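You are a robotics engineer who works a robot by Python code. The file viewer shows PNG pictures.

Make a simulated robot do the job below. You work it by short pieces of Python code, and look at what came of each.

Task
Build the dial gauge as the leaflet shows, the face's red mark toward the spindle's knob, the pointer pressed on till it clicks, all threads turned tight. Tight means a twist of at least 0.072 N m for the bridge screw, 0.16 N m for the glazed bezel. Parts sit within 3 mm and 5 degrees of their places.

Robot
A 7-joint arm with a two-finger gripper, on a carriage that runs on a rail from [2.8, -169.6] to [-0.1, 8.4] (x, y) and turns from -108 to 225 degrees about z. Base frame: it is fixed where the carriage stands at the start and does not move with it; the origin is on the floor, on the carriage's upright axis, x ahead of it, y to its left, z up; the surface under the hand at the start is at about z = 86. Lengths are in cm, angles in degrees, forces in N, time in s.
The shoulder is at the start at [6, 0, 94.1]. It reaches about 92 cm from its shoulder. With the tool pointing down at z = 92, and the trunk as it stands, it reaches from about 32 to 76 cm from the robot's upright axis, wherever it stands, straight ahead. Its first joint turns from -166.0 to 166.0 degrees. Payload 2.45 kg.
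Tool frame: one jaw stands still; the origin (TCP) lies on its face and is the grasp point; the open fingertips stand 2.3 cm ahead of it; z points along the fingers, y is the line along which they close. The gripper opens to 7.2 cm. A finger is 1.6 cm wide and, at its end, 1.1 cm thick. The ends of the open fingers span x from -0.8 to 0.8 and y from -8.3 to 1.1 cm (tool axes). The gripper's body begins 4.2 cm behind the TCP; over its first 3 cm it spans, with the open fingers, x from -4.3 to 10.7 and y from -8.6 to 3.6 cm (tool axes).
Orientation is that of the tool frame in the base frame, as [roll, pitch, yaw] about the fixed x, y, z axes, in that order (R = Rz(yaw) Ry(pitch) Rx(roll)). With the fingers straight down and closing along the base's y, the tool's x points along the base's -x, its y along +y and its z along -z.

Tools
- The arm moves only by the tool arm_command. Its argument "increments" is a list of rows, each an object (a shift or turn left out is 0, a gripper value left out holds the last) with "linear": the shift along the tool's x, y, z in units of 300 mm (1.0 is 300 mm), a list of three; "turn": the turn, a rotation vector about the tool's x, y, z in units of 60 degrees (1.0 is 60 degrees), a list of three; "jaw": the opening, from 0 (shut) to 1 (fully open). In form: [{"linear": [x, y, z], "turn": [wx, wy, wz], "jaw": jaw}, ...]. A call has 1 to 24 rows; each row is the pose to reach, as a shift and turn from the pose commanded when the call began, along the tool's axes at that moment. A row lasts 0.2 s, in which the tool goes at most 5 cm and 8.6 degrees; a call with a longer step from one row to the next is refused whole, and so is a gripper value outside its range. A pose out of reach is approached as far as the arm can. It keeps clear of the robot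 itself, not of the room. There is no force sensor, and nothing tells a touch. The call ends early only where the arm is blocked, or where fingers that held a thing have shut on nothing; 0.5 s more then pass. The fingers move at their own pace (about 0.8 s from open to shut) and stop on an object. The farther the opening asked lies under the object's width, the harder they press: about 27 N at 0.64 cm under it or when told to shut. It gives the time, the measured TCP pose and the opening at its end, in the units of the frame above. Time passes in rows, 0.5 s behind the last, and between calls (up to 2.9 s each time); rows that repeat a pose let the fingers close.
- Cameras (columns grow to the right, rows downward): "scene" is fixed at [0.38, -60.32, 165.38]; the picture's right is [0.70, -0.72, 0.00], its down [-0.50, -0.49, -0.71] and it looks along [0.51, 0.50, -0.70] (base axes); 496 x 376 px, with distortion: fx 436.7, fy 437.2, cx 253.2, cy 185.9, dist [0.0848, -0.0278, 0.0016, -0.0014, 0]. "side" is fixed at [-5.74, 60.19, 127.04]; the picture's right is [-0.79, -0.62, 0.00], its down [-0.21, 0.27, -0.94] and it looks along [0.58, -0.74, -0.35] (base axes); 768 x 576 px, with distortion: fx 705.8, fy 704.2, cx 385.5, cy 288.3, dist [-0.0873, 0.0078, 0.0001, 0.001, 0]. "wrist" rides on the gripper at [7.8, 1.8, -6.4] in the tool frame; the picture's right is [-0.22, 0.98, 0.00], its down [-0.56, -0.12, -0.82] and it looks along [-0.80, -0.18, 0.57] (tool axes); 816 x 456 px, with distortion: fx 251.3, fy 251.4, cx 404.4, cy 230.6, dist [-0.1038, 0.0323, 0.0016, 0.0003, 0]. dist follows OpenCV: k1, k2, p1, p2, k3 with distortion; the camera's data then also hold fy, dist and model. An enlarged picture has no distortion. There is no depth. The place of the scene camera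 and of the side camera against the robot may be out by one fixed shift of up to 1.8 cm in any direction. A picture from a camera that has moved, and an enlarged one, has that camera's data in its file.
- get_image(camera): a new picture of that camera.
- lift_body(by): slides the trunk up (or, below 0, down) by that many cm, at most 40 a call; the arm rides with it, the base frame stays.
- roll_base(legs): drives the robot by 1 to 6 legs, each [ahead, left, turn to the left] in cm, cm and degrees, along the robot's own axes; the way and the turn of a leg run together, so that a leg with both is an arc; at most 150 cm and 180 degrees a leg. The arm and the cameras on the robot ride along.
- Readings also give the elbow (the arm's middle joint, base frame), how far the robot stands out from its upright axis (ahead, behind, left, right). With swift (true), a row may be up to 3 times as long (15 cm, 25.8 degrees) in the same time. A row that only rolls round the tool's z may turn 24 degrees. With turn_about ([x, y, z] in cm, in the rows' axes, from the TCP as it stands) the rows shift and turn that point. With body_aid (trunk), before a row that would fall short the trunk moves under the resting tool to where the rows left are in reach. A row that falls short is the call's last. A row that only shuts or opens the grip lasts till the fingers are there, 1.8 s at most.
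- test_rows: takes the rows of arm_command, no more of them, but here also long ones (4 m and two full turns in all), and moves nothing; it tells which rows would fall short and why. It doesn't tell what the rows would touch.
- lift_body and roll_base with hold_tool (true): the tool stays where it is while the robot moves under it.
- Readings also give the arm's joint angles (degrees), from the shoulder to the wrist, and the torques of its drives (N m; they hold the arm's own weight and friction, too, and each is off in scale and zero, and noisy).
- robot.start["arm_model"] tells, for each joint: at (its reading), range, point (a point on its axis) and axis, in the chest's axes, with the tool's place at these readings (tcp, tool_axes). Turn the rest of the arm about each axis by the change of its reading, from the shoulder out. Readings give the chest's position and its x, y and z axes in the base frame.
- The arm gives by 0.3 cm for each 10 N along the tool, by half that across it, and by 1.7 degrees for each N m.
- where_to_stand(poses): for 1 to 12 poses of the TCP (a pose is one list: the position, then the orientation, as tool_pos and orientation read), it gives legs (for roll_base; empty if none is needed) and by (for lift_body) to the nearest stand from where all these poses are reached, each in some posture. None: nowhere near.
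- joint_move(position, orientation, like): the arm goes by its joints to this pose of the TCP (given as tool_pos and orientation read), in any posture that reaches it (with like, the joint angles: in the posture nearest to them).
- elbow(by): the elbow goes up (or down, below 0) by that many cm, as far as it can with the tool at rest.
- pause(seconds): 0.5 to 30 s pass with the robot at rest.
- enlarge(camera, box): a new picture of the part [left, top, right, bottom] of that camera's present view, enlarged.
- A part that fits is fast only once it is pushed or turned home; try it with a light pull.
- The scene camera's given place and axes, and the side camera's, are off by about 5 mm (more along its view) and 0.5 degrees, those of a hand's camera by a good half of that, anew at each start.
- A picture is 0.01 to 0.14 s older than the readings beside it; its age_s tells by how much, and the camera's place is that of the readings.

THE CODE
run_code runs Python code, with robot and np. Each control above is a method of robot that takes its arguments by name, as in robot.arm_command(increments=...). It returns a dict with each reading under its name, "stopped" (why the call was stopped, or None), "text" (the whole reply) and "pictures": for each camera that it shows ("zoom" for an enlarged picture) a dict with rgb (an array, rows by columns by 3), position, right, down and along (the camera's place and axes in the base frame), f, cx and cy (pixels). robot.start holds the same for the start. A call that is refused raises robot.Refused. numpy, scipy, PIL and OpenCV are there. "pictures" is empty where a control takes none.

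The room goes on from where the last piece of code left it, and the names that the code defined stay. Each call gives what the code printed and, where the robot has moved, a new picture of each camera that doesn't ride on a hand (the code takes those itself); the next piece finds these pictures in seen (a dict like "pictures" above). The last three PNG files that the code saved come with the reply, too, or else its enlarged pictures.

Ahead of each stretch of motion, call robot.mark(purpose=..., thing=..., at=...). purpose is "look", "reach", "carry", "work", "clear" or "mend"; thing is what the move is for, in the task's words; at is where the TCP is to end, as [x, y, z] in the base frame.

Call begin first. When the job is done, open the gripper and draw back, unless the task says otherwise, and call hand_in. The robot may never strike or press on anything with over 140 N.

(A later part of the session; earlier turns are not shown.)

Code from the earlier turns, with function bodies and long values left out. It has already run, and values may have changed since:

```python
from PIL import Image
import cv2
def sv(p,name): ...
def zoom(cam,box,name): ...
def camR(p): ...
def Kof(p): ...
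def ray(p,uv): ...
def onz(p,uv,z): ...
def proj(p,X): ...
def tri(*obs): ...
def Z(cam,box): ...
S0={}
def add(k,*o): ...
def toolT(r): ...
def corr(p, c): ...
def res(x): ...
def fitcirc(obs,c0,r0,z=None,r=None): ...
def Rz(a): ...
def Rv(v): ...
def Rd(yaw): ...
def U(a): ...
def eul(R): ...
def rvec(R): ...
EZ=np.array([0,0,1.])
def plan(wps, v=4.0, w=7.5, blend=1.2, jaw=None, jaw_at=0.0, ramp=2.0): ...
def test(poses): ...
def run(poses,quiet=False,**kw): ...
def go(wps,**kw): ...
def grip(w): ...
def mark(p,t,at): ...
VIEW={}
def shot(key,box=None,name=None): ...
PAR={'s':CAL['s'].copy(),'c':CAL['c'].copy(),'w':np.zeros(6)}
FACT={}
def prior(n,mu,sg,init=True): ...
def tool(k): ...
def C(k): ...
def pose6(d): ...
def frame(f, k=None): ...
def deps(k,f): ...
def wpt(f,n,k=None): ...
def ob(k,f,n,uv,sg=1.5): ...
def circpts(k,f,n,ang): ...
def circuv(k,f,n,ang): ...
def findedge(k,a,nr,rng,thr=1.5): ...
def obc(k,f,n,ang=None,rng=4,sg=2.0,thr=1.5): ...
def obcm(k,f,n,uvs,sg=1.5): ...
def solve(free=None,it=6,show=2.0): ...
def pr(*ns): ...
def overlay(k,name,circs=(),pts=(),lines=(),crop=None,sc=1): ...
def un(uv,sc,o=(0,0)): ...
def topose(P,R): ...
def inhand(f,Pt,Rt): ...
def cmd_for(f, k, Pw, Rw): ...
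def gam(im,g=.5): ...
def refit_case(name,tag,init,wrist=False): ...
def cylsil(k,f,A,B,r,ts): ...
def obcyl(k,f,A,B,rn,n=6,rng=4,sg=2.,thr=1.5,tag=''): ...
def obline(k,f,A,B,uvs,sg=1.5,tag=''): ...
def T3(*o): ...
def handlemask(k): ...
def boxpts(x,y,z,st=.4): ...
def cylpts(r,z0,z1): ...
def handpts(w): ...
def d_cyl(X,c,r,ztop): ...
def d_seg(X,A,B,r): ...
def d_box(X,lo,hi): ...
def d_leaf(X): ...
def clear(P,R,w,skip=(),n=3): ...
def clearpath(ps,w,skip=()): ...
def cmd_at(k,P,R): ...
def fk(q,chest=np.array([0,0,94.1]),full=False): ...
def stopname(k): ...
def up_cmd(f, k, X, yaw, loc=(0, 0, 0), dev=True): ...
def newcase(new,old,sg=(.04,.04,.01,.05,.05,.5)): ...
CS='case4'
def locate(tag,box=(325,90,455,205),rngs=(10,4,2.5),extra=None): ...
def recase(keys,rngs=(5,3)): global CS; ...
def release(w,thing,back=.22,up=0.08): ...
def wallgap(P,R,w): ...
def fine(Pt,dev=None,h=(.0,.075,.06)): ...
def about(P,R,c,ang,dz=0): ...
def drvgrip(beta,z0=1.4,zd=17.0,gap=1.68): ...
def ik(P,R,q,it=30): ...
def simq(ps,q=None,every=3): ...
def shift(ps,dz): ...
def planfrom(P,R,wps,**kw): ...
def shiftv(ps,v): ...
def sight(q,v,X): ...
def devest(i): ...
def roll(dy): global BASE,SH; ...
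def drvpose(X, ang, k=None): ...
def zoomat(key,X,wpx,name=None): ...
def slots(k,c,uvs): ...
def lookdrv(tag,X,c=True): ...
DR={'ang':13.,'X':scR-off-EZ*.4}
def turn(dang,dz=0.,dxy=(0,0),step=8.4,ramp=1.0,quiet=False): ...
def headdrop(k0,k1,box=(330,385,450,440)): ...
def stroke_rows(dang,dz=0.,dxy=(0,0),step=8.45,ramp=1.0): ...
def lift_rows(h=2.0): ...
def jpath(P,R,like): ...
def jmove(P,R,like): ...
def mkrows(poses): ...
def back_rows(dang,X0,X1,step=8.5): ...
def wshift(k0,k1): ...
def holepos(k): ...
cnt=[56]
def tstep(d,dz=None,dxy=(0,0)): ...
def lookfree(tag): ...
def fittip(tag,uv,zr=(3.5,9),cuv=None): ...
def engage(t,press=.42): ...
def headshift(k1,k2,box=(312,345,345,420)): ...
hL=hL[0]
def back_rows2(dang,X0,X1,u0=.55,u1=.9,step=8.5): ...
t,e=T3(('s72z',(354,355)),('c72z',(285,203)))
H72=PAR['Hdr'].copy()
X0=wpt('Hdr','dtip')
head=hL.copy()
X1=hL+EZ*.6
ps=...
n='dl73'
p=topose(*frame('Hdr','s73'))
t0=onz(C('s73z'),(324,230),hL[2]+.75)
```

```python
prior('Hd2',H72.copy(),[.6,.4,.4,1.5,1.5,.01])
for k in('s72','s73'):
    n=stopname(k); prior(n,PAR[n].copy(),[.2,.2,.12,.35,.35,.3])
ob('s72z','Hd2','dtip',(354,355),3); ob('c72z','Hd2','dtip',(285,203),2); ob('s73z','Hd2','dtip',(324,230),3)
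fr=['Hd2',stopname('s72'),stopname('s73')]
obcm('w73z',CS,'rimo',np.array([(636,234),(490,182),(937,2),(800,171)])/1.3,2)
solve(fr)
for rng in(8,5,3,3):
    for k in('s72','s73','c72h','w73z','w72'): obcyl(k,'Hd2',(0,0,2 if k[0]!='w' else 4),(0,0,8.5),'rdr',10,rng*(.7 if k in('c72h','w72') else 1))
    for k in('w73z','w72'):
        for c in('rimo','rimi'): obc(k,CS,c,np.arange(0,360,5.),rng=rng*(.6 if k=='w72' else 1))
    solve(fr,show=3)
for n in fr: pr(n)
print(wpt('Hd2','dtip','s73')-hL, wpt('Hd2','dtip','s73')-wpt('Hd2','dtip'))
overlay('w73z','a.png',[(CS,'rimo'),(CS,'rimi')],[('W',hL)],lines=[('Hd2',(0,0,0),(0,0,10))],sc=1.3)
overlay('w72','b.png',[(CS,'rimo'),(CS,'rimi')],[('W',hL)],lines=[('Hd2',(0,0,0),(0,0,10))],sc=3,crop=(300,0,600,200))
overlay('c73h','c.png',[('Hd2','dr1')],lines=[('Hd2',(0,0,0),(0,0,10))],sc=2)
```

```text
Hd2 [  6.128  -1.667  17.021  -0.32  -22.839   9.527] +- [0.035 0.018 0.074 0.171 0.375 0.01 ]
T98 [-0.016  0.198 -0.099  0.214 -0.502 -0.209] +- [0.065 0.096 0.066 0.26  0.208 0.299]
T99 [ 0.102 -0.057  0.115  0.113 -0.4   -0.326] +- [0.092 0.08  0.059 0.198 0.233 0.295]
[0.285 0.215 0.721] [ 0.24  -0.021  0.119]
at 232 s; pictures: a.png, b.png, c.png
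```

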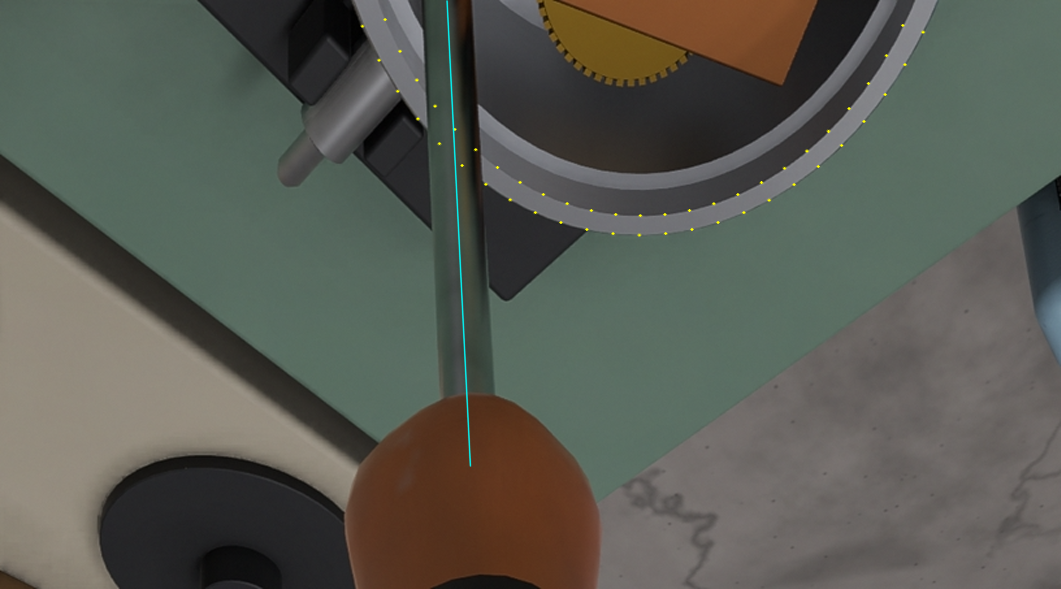

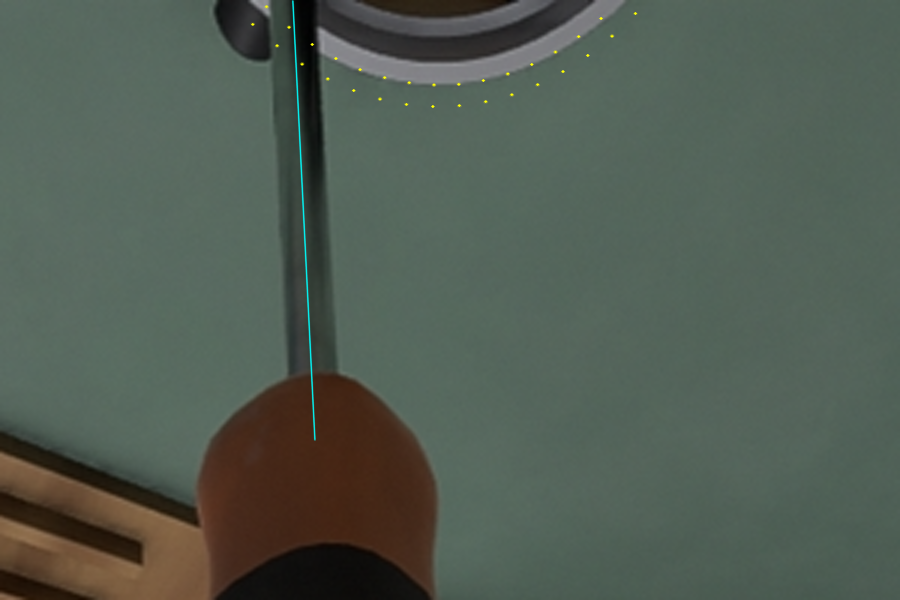

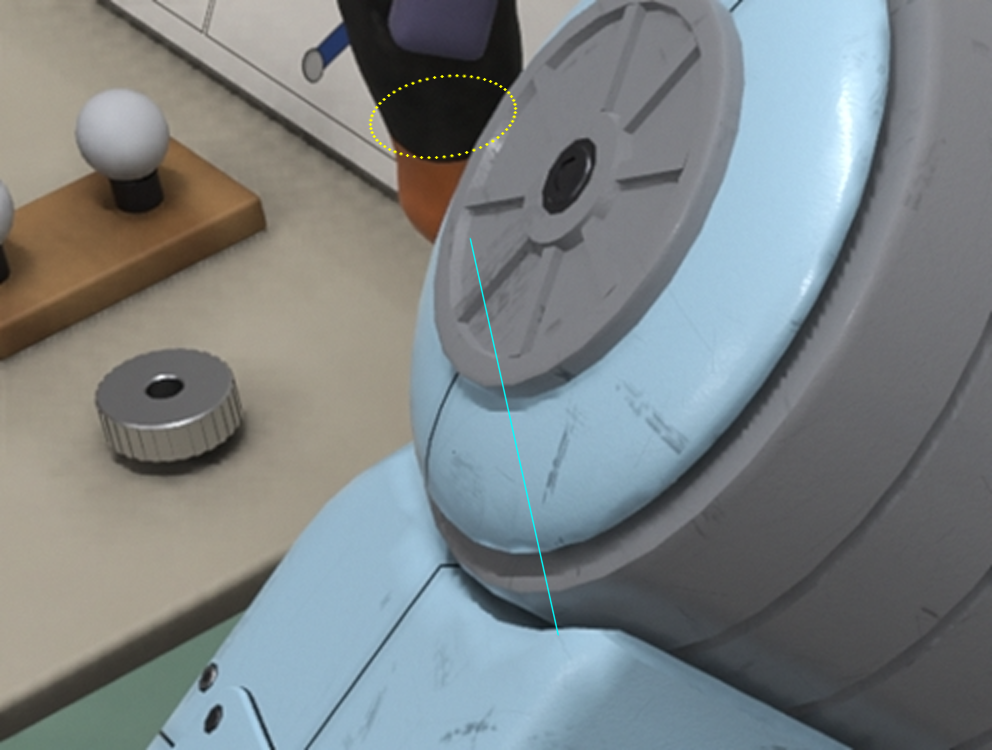

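```python
FACT.pop(('ci','w72',CS,'rimi'),None)
obcm('w72',CS,'rimo',np.array([(440,83),(340,64),(560,49),(615,8)])/3+[300,0],1)
solve(fr)
for rng in(4,3):
    for k in('s72','s73','c72h','w73z','w72'): obcyl(k,'Hd2',(0,0,2 if k[0]!='w' else 4),(0,0,8.5),'rdr',10,rng*(.7 if k in('c72h','w72') else 1))
    for k in('w73z','w72'):
        for c in('rimo','rimi'): obc(k,CS,c,np.arange(0,360,5.),rng=rng*(.6 if k=='w72' else 1))
    solve(fr,show=3)
for n in fr: pr(n)
print(wpt('Hd2','dtip','s73')-hL)
for k in('s72','s73'):
    Ph,Rh=pose6(PAR['Hd2']); print(k,wpt('Hd2','dtip',k)-(VIEW[k][1]+VIEW[k][2]@Ph), frame('Hd2',k)[1][:,2])
```

```text
Hd2 [  6.396  -1.606  17.038  -0.283 -23.134   9.527] +- [0.032 0.018 0.074 0.169 0.375 0.01 ]
T98 [ 0.047  0.051  0.018  0.024 -0.738 -0.244] +- [0.065 0.096 0.066 0.258 0.205 0.299]
T99 [ 0.131 -0.016  0.108  0.017 -0.32  -0.282] +- [0.092 0.08  0.059 0.198 0.233 0.293]
[0.477 0.068 0.591]
s72 [0.274 0.06  0.013] [-0.019 -0.     1.   ]
s73 [ 0.242 -0.011  0.11 ] [-0.012 -0.003  1.   ]
at 232 s; pictures: none, as the robot has not moved
```

```python
from scipy.ndimage import map_coordinates
def strip(k,f,z0,z1,hw=2.2,n=220):
    cam=C(k); P,R=frame(f,k); a=R[:,2]; cp=np.array(S0[k]['position']); s=np.cross(P-cp,a); s/=np.linalg.norm(s)
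    zs=np.linspace(z1,z0,int((z1-z0)/(2*hw)*n)); xs=np.linspace(-hw,hw,n)
    X=P+zs[:,None,None]*a+xs[None,:,None]*s; uv=proj(cam,X.reshape(-1,3)).reshape(len(zs),n,2).astype(np.float32)
    return cv2.remap(np.asarray(S0[k]['rgb']).astype(np.uint8),uv[...,0],uv[...,1],cv2.INTER_CUBIC),xs,zs
A,xs,zs=strip('c72h','Hd2',8,16); B,_,_=strip('c73h','Hd2',8,16)
Image.fromarray(cv2.resize(np.hstack([A,B]),None,fx=2,fy=2)).save('a.png')
for z in(10,10.5,11,11.5,12,12.5,13,13.5):
    i=np.abs(zs-z).argmin(); o=[]
    for I in(A,B):
        g=np.abs(np.gradient(cv2.GaussianBlur(I[i-3:i+4,:,2].astype(np.float32).mean(0)[None],(0,0),1.5)[0])); j=g[10:80].argmax()+10; o.append(xs[j])
    print(z,np.round(o,2))
```

```text
10 [-0.89 -0.95]
10.5 [-1.14 -0.71]
11 [-1.24 -1.3 ]
11.5 [-1.22 -1.3 ]
12 [-1.16 -1.24]
12.5 [-1.14 -1.22]
13 [-1.22 -1.28]
13.5 [-1.3  -1.36]
at 232 s; pictures: a.png
```

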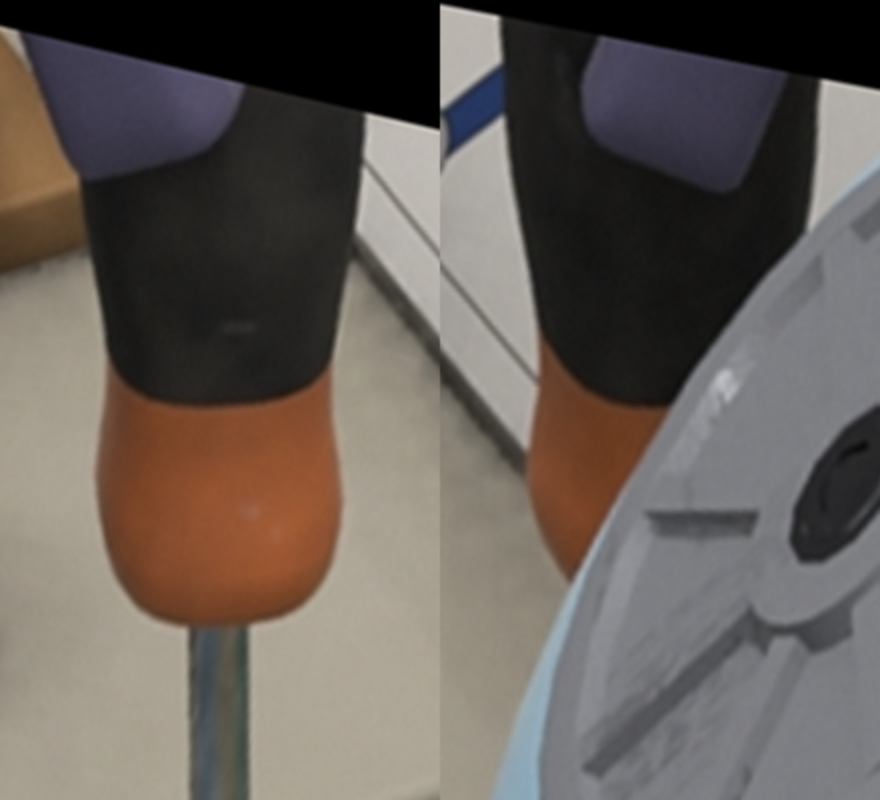

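```python
PAR['Hdr']=PAR['Hd2'].copy(); t=wpt('Hd2','dtip','s73'); DR['ang']=-19.
DR['X']=wpt('Hdr','dtip')+(head-t)*[1.08,1.08,1]-EZ*.42
ps=[drvpose(DR['X']+EZ*z,DR['ang'])+(None,) for z in(.85,.6,.35,.13,0)]
mark('work','bridge screw',ps[-1][0]); run(ps); lookdrv('74',head,c=False); shot('w74',[300,0,440,290],'b.png'); cnt[0]=74; print(DR['X']-head)
```

```text
cmd [ 44.973  19.51  109.387] err [0.297 0.12  0.123] [ 0.117 -0.557 -0.19 ] w 3.34 q [28.7, 46.8, 92.9, 88.5, -60.9, 112.4, -125.0] tq [-0.84, -19.27, 11.67, -7.71, 0.17, -0.16, 0.26] n 5
tip-X [-0.179  0.126 -0.308] [-0.024  0.103  0.219  0.053 -0.384 -0.082]
[-0.28   0.006 -0.53 ]
at 233 s; pictures: scene, side, a.png, b.png
```

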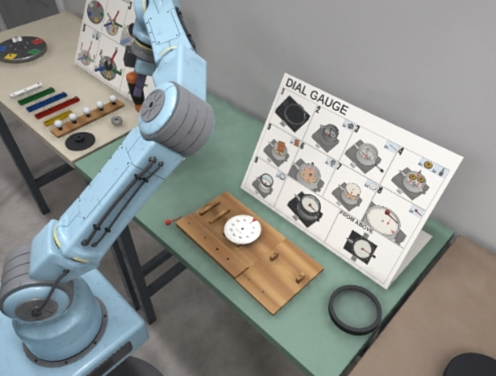

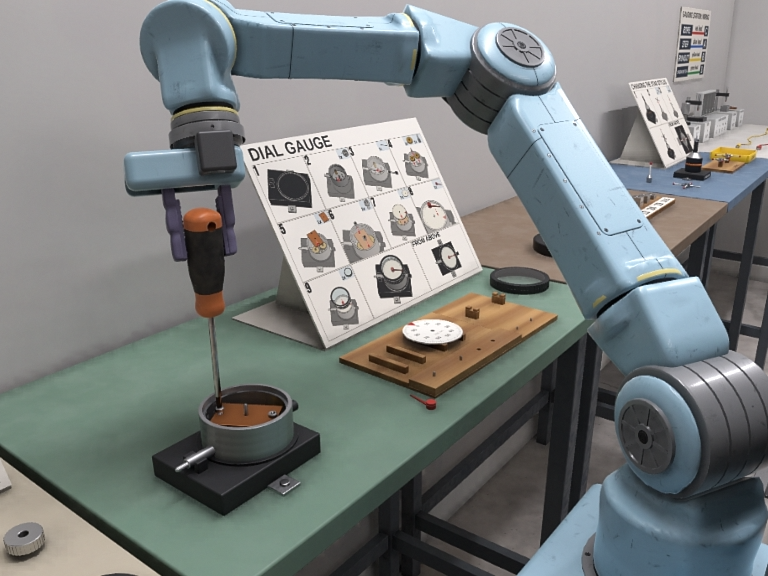

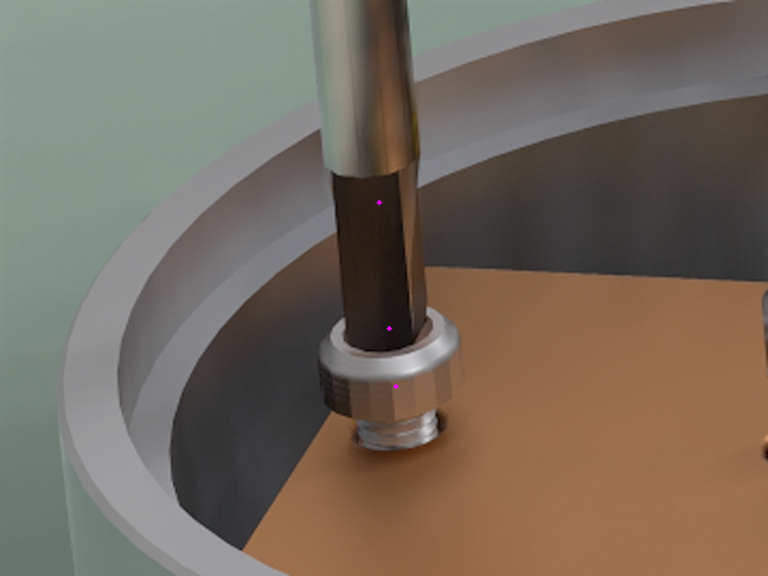

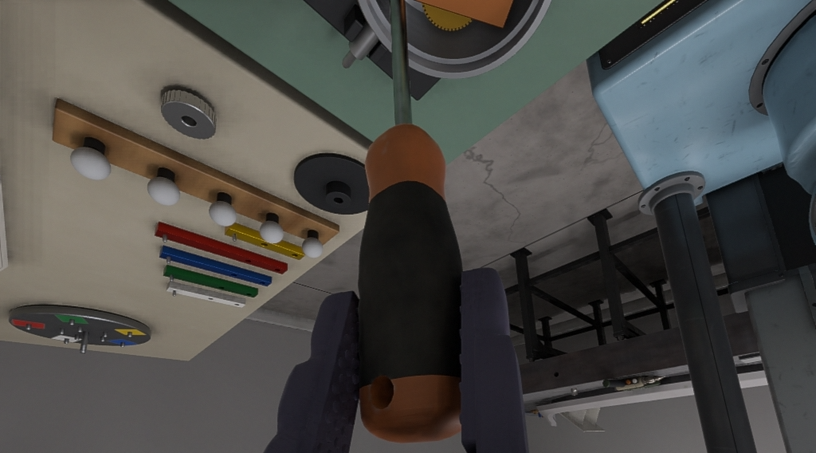

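```python
dr0=dict(DR); ps=stroke_rows(-360,-.06); DR.update(dr0)
bk=[drvpose(hL+EZ*.8,a)+(None,) for a in np.arange(-350,-20,30.)]
tx=robot.test_rows(increments=mkrows(ps[::-1][::4][::-1]+bk))['text']; print(len(ps),tx)
if test(ps).startswith('every'):
    ps=stroke_rows(-360,-.06); mark('work','bridge screw',ps[-1][0])
    run(ps[:24]); lookdrv('75',head,c=True); headshift('s74z','s75z')
    REST=ps[24:]
```

```text
44 every row is in reach
cmd [ 45.707  23.153 109.355] err [0.173 0.157 0.115] [-0.365 -0.867 -0.674] w 3.34 q [-1.4, 18.4, 50.2, 95.1, -67.1, 94.3, 77.9] tq [-0.54, -14.62, 5.02, -10.09, 0.1, 0.01, 0.2] n 24
tip-X [-0.236  0.079 -0.412] [-0.145  0.142  0.15  -0.226 -0.634 -0.376]
[(array([0.3, 4.8]), 0.96), (array([-0.4,  6.6]), 0.95), (array([0.3, 5.6]), 0.94), (array([-0.1,  0.1]), 0.99), (array([1.1, 1. ]), 0.79)]
at 238 s; pictures: scene, side, a.png, b.png
```

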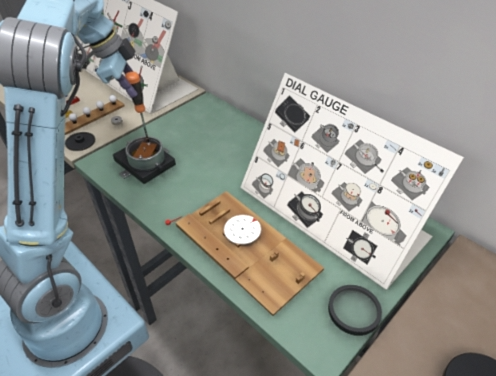

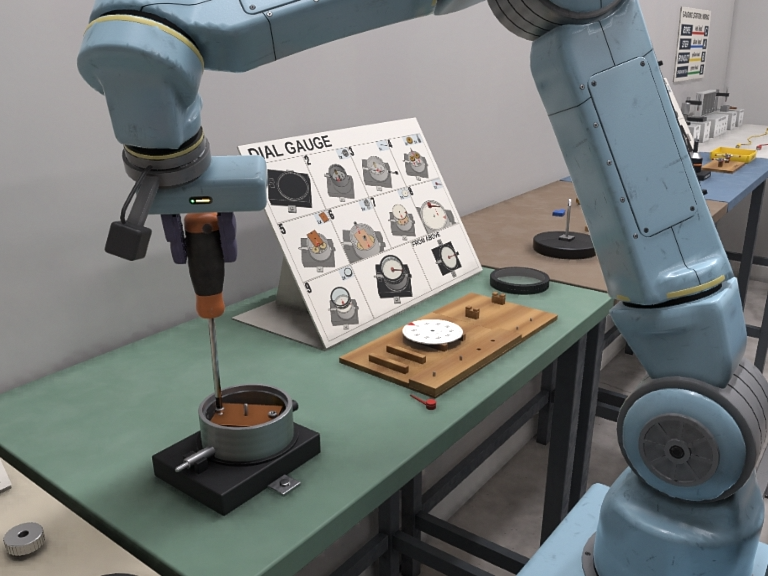

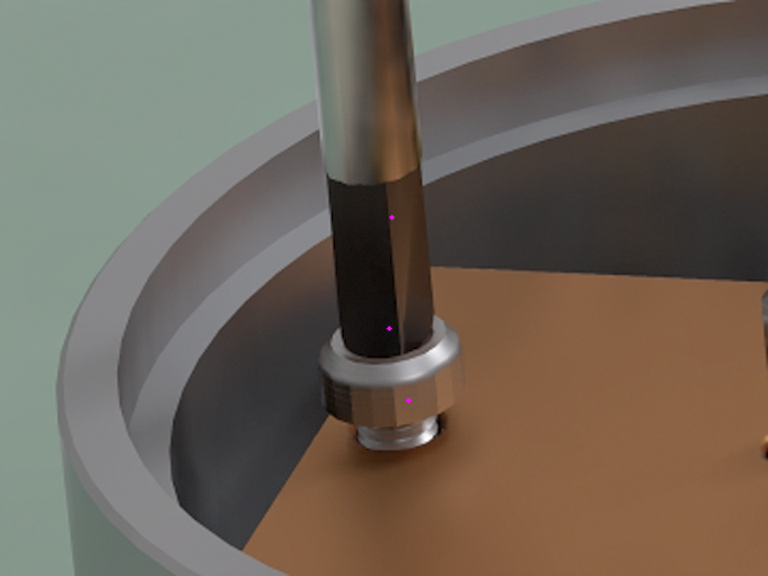

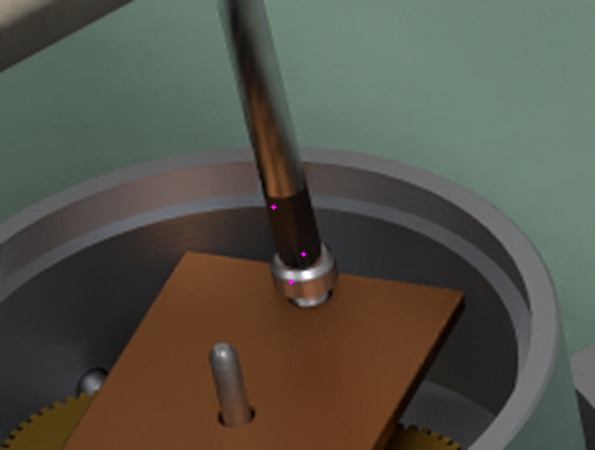

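```python
XE=DR['X'].copy(); ps=REST+lift_rows(1.6); DR['ang']+=1; run(ps)
zoomat('s76z',head+EZ*.3,44,'c.png')
head=head-EZ*.08
ps=back_rows(364,XE+EZ*1.6,XE+EZ*.95); print(test(ps)); mark('reach','bridge screw',ps[-1][0]); run(ps); DR['X']=XE+EZ*.95
lookdrv('77',head,c=True); print(DR)
```

```text
cmd [ 45.006  19.508 110.927] err [0.144 0.152 0.073] [-0.165 -0.516 -0.273] w 3.34 q [-57.9, 24.9, -55.3, 86.4, -11.1, 123.3, 166.0] tq [-0.77, -19.67, -1.94, -12.57, 0.2, 0.34, 0.14] n 24
every row is in reach
cmd [ 44.653  23.217 110.927] err [0.087 0.133 0.033] [ 0.052 -0.593 -0.405] w 3.34 q [-49.8, 6.8, -12.6, 101.4, -38.4, 68.3, 40.3] tq [-1.18, -15.32, 1.58, -14.82, -0.5, -0.32, 0.16] n 24
cmd [ 45.137  19.509 110.277] err [ 0.043  0.011 -0.007] [-0.129 -0.526 -0.273] w 3.34 q [-15.8, 18.1, 6.1, 86.4, -22.0, 111.4, -172.2] tq [-2.38, -21.69, 3.22, -14.03, 0.41, 0.23, 0.2] n 21
tip-X [-0.277 -0.066  0.479] [-0.135 -0.036  0.043 -0.115 -0.412 -0.213]
{'ang': -14.0, 'X': array([45.07 , 21.386, 92.104])}
at 254 s; pictures: scene, side, c.png, a.png, b.png
```

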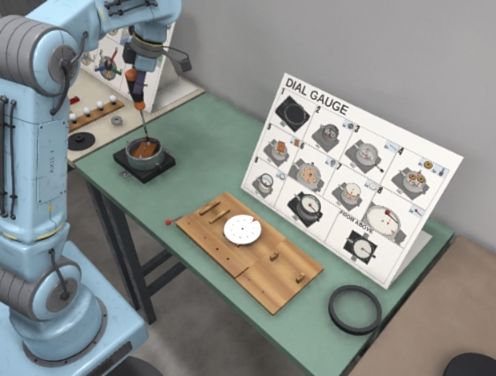

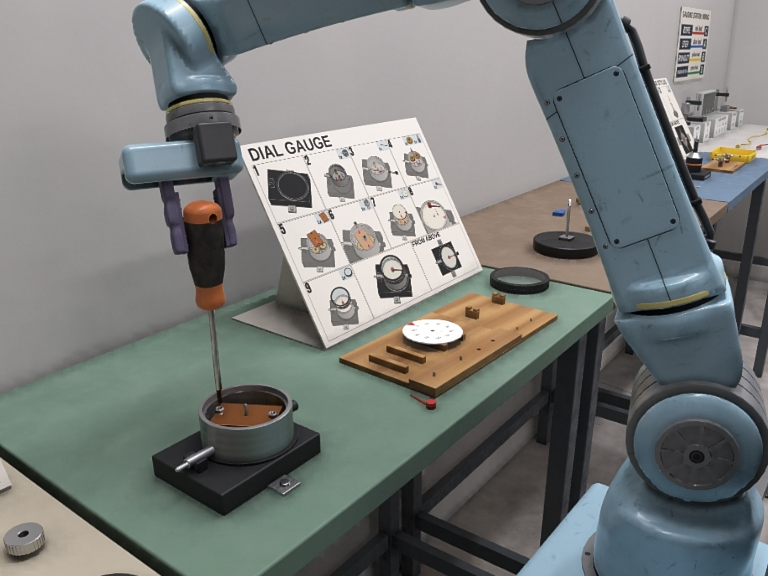

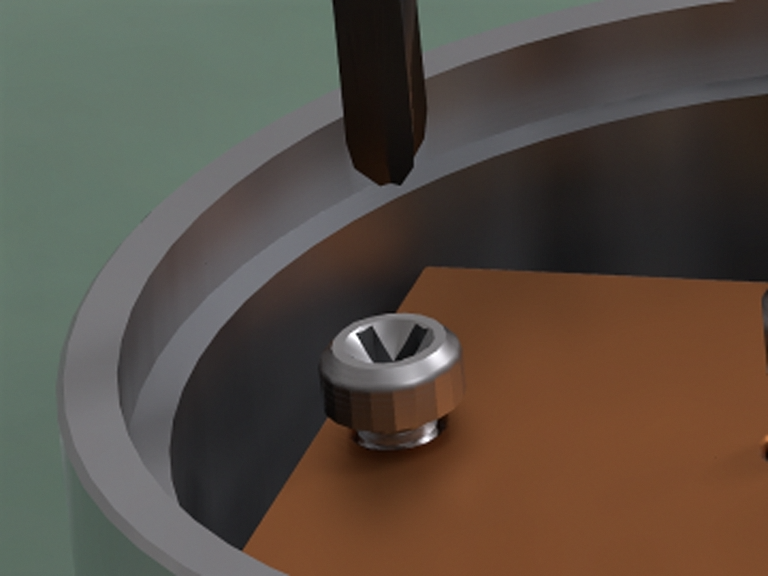

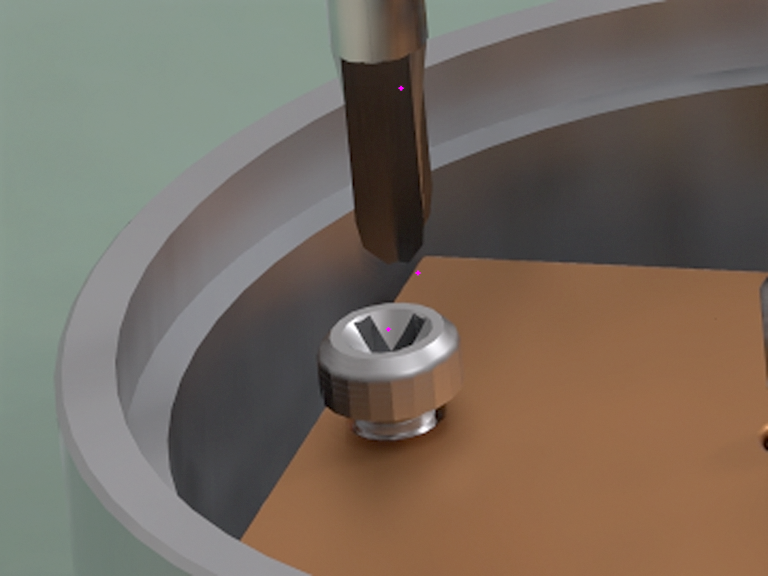

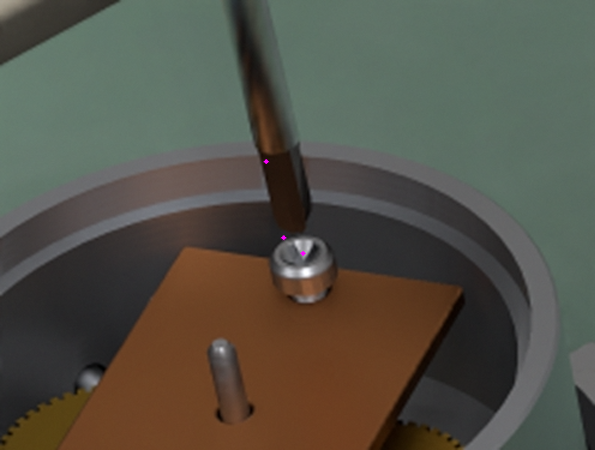

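```python
t,e=T3(('s77z',(396,261)),('c77z',(294/1.2,231/1.2))); print(t-head,e)
DR['ang']=-19.; DR['X']=wpt('Hdr','dtip')+(head-t)*[1.08,1.08,1]-EZ*.45; print(DR['X']-head)
ps=[drvpose(DR['X']+EZ*z,DR['ang'])+(None,) for z in(.75,.55,.33,.13,0)]
dr0=dict(DR); st=stroke_rows(-360,-.07); tx=test(st); print(tx)
assert np.linalg.norm((t-head)[:2])<.25 and tx.startswith('every')
ps+=st; mark('work','bridge screw',ps[-1][0]); run(ps[:24]); REST=ps[24:]; lookdrv('78',head); headshift('s77z','s78z')
```

```text
[-0.083 -0.062  0.489] [0.013 0.013]
[-0.19   0.072 -0.499]
every row is in reach
cmd [ 44.443  23.189 109.308] err [0.147 0.081 0.212] [-0.221 -0.654 -0.364] w 3.34 q [-38.1, 5.7, -0.6, 105.2, -36.3, 61.7, 34.1] tq [-1.53, -13.57, 2.09, -11.35, -0.41, -0.37, 0.25] n 24
tip-X [-0.143  0.051 -0.347] [-0.073  0.023  0.173 -0.129 -0.405 -0.243]
[(array([0.3, 3.8]), 0.96), (array([0.6, 4.2]), 0.99), (array([1.1, 1.4]), 0.85), (array([5.9, 0.1]), 1.0), None]
at 259 s; pictures: scene, side, a.png, b.png
```

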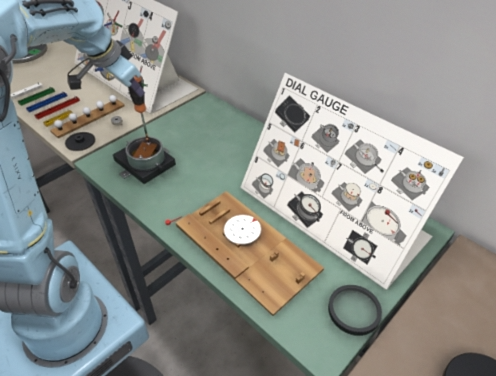

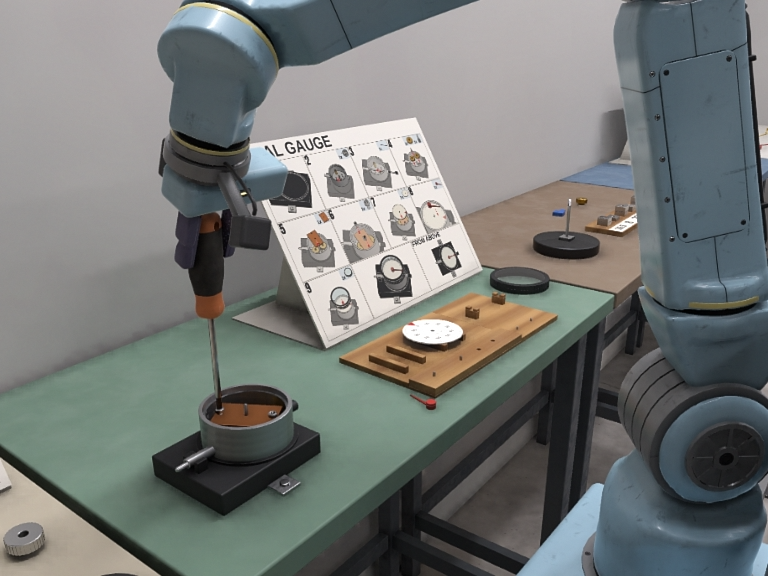

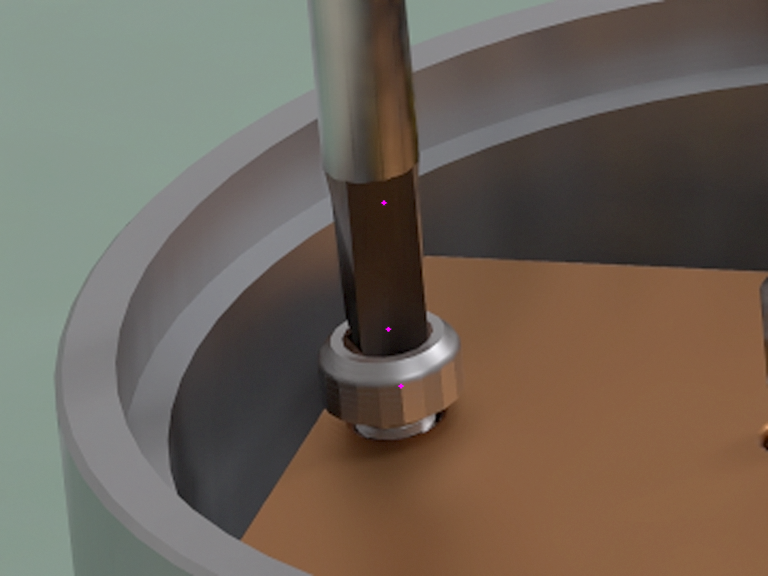

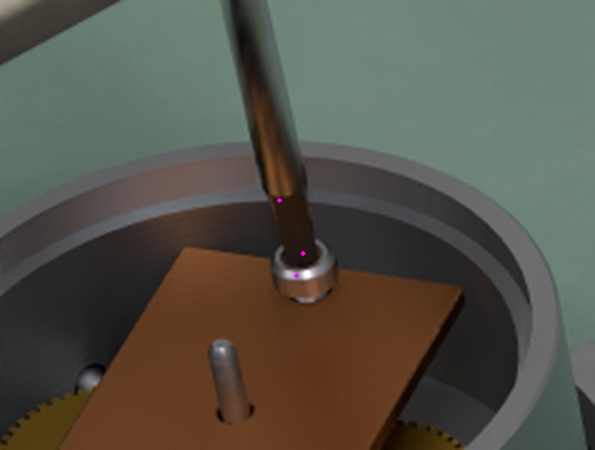

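```python
XE=DR['X'].copy(); ps=REST+lift_rows(1.6); DR['ang']+=1; run(ps[:24])
head=head-EZ*.08
ps=ps[24:]+back_rows(359,XE+EZ*1.6,XE+EZ*.95,step=8.59); print(len(ps),test(ps)); mark('reach','bridge screw',ps[-1][0]); run(ps); DR['X']=XE+EZ*.95
lookdrv('79',head,c=True); print(DR); zoomat('s79n',[40.82,18.45,91.45],24,'c.png'); zoomat('c79n',[40.82,18.45,91.45],16);
```

```text
cmd [ 45.164  19.574 109.269] err [ 0.166 -0.014  0.191] [ 0.231 -0.37  -0.476] w 3.34 q [-52.5, 23.1, -46.2, 88.0, -10.7, 117.7, 169.7] tq [-0.32, -17.59, -2.09, -11.12, -0.37, -0.15, 0.35] n 24
48 every row is in reach
cmd [ 45.92   23.169 110.868] err [ 0.15  -0.019 -0.008] [-0.041 -0.517 -0.301] w 3.34 q [-53.3, 14.5, -17.7, 91.7, -45.6, 87.7, 65.9] tq [-1.33, -18.96, 0.74, -13.78, -0.56, -0.1, 0.24] n 24
cmd [ 45.063  19.576 110.218] err [ 0.197 -0.056  0.182] [-0.03  -0.25   0.027] w 3.34 q [-23.6, 17.5, -5.1, 87.5, -17.6, 110.7, -171.0] tq [-0.96, -20.65, 2.33, -13.18, 0.28, 0.12, 0.25] n 24
tip-X [-0.224 -0.055  0.539] [-0.091 -0.11   0.079 -0.056 -0.176 -0.045]
{'ang': -19.0, 'X': array([45.159, 21.452, 92.045])}
at 275 s; pictures: scene, side, a.png, b.png, c.png
```

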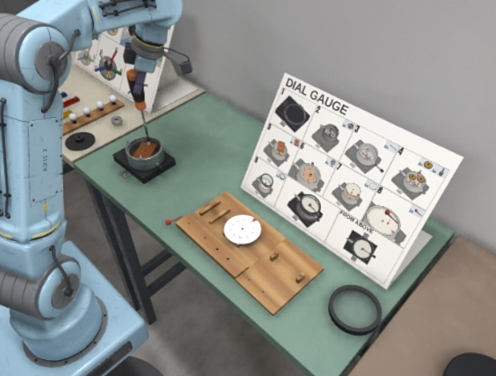

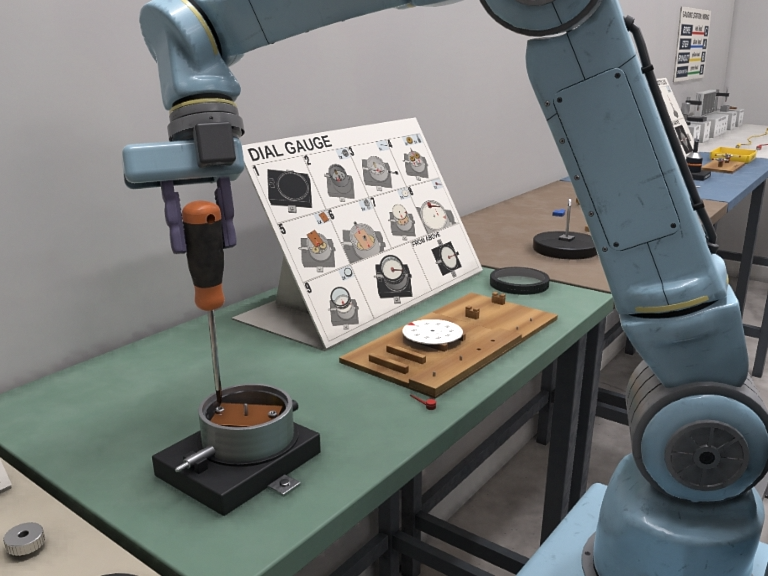

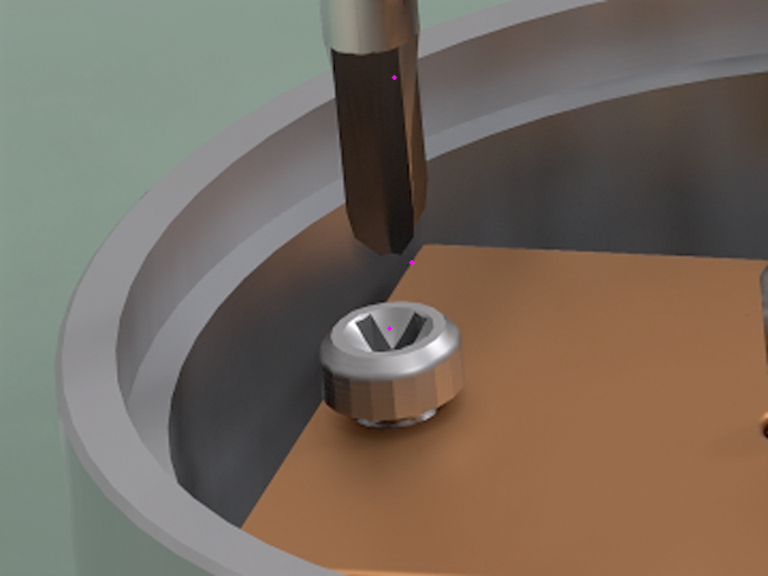

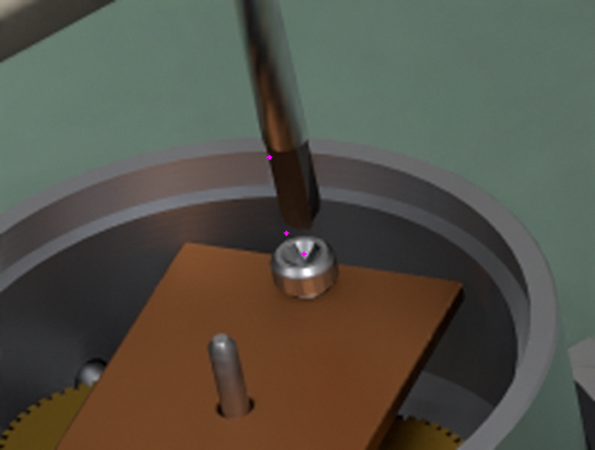

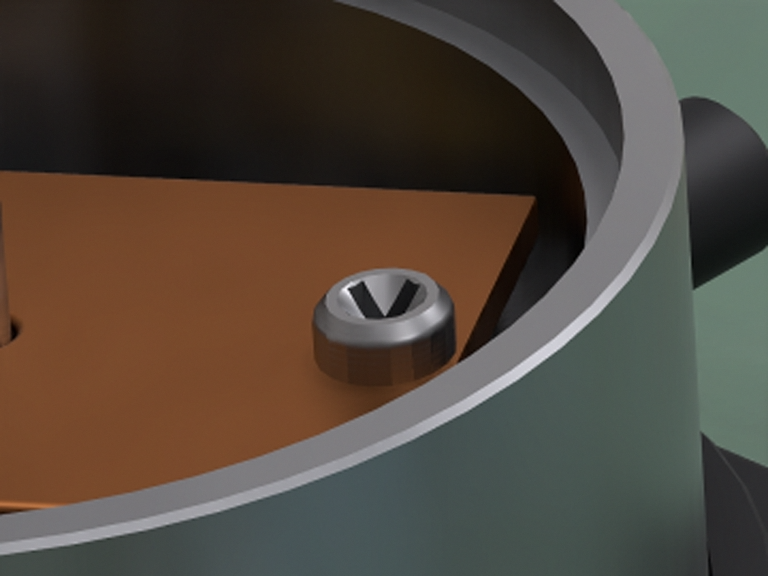

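```python
Image.fromarray(cv2.resize(np.asarray(S0['c79n']['rgb']).astype(np.uint8)[120:260,170:330],None,fx=5,fy=5,interpolation=cv2.INTER_CUBIC)).save('a.png')
t,e=T3(('s79z',(388,253)),('c79z',(302/1.2,227/1.2))); print(t-head,e)
print(T3(('s79z',(390,328)),('c79z',(303.5/1.2,253/1.2))))
for d in(-390,-420,-450):
    dr0=dict(DR); st=stroke_rows(d,-1); DR.update(dr0); print(d,test(st))
```

```text
[ 0.029 -0.074  0.506] [0.004 0.004]
(array([45.349, 21.376, 91.588]), array([0.005, 0.005]))
-390 every row is in reach
-420 every row is in reach
Traceback (most recent call last):
  File "code128", line 5, in <module>
    dr0=dict(DR); st=stroke_rows(d,-1); DR.update(dr0); print(d,test(st))
                                                                ~~~~^^^^
  File "code12", line 36, in test
    return robot.test_rows(increments=mkrows(ps))['text']
           ~~~~~~~~~~~~~~~^^^^^^^^^^^^^^^^^^^^^^^
Refused: 6.896819246009525 is not a number from -6.66667 to 6.66667
at 275 s; pictures: scene, side, a.png
```

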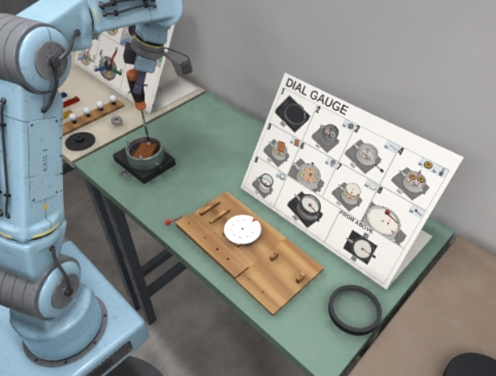

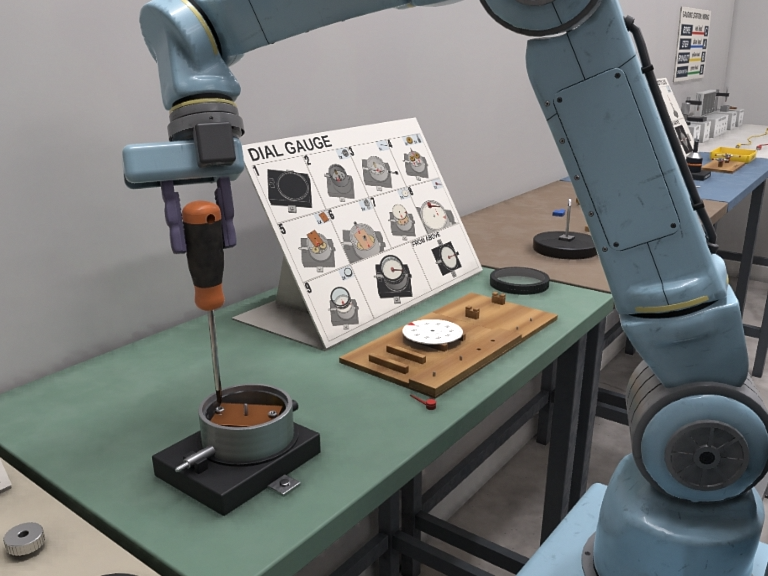

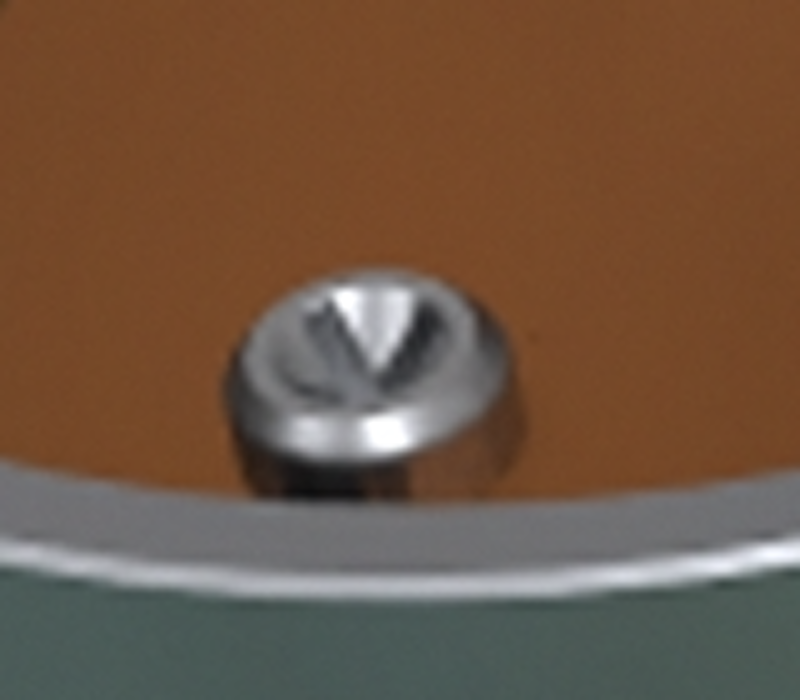

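```python
hN,e=T3(('s79n',(383,295)),('c79n',(241.6,188.6))); print(hN,e); DR.update(dr0)
DR['X']=wpt('Hdr','dtip')+(head-t)*[.8,.8,1]-EZ*.45; print(DR,DR['X']-head)
ps=[drvpose(DR['X']+EZ*z,DR['ang'])+(None,) for z in(.7,.42,.15,0)]
ps+=stroke_rows(-360,-.075); mark('work','bridge screw',ps[-1][0]); print(len(ps)); run(ps[:24]); lookdrv('80',head); headshift('s79z','s80z')
def boundary(k):
    g=S0[k]['rgb'].astype(float).sum(2)[:,355:385].mean(1); d=np.diff(cv2.GaussianBlur(g[None],(0,0),1.5)[0]); return 120+d[120:230].argmin()
b=boundary('s80z'); print(b,boundary('s78z'))
if abs(b-boundary('s78z'))<5:
    run(ps[24:]); lookdrv('81',head); headshift('s79z','s81z')
else: REST=ps[24:]
```

```text
[40.755 18.518 91.452] [0. 0.]
{'ang': -19.0, 'X': array([45.135, 21.512, 91.089])} [-0.214  0.132 -0.495]
48
cmd [ 44.682  23.335 109.229] err [0.148 0.015 0.231] [-0.275 -0.419 -0.514] w 3.34 q [-53.4, 7.5, -16.7, 103.3, -37.0, 65.1, 40.4] tq [-1.49, -13.72, 2.53, -11.62, -0.11, -0.09, 0.27] n 24
tip-X [-0.18   0.062 -0.297] [-0.051 -0.002  0.222 -0.205 -0.298 -0.295]
[(array([0.2, 3.6]), 0.97), (array([0.5, 4.7]), 1.0), (array([0.9, 4.3]), 0.93), (array([5., 0.]), 1.0), None]
182 182
cmd [ 45.039  19.636 109.188] err [0.161 0.034 0.142] [ 0.211 -0.382 -0.391] w 3.34 q [-63.1, 29.4, -65.8, 88.9, -6.7, 124.5, 160.2] tq [-1.62, -16.93, -2.91, -9.64, -0.03, -0.17, 0.2] n 24
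tip-X [-0.169  0.137 -0.441] [-0.055 -0.036  0.123  0.131 -0.286 -0.258]
[(array([-2.1, 14. ]), 0.92), (array([-2.1, 14.8]), 0.99), (array([-1.7, 14.1]), 0.93), (array([-13.8,   3.2]), 0.99), (array([-2. ,  9.2]), 0.92)]
at 286 s; pictures: scene, side, a.png, b.png
```

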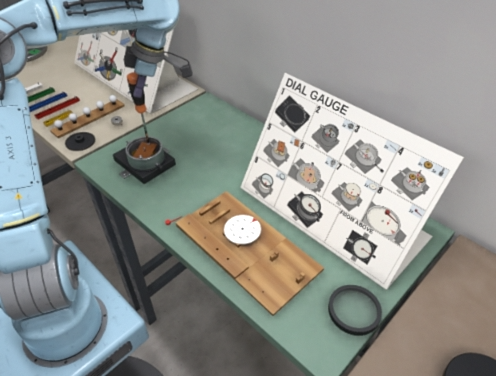

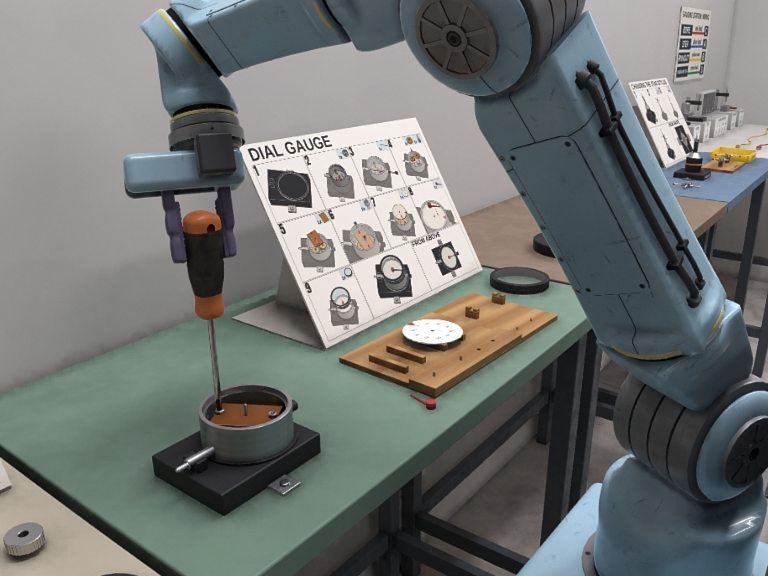

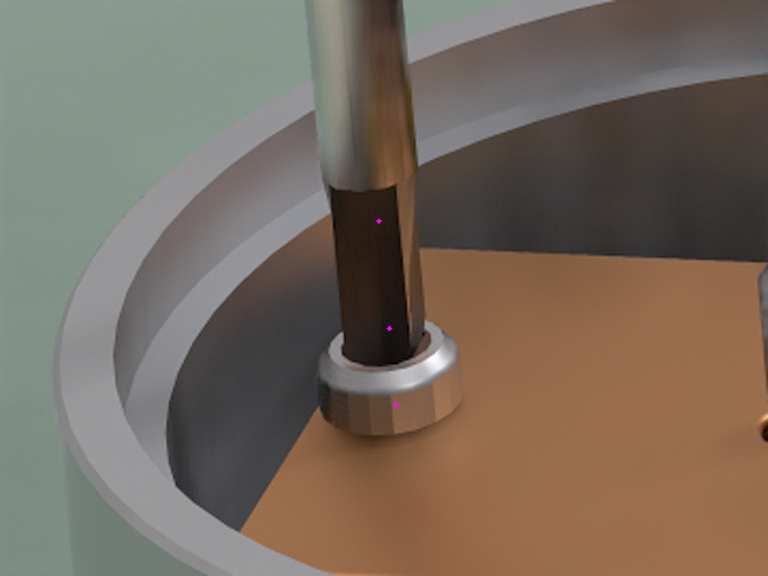

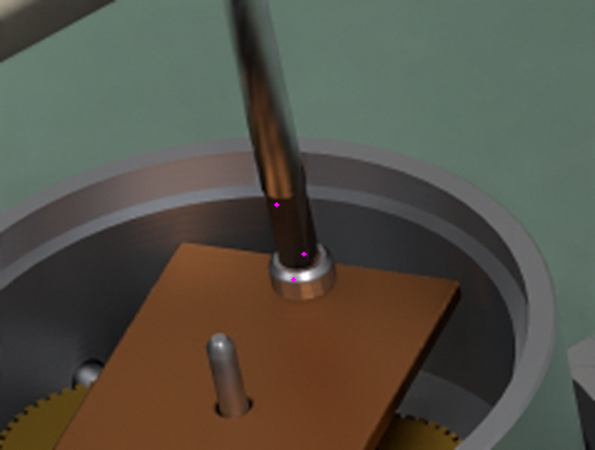

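```python
XE=DR['X']+[.02,-.03,0]; X0=DR['X']+EZ*1.6; ps=lift_rows(1.6); DR['ang']+=1
head=head-EZ*.08+[-.025,.015,0]
ps+=back_rows(359,X0,XE+EZ*.95,step=8.59); tx=test(ps); print(len(ps),tx); assert tx.startswith('every')
mark('reach','bridge screw',ps[-1][0]); run(ps); DR['X']=XE+EZ*.95
lookdrv('82',head,c=True); print(DR)
```

```text
47 every row is in reach
cmd [ 45.646  23.302 110.788] err [0.204 0.058 0.042] [-0.027 -0.728 -0.351] w 3.34 q [-57.6, 12.9, -22.0, 94.2, -43.2, 82.2, 60.3] tq [-0.79, -17.15, 0.53, -13.97, -0.39, -0.29, 0.25] n 24
cmd [ 45.059  19.606 110.138] err [ 0.051 -0.046  0.092] [ 0.001 -0.381 -0.512] w 3.34 q [-26.7, 17.5, -9.2, 87.8, -16.4, 110.6, -171.9] tq [-1.32, -21.49, 2.01, -13.36, 0.22, 0.26, 0.22] n 23
tip-X [-0.226  0.016  0.517] [-0.155 -0.08   0.055  0.03  -0.276 -0.306]
{'ang': -19.0, 'X': array([45.155, 21.482, 91.964])}
at 296 s; pictures: scene, side, a.png, b.png
```

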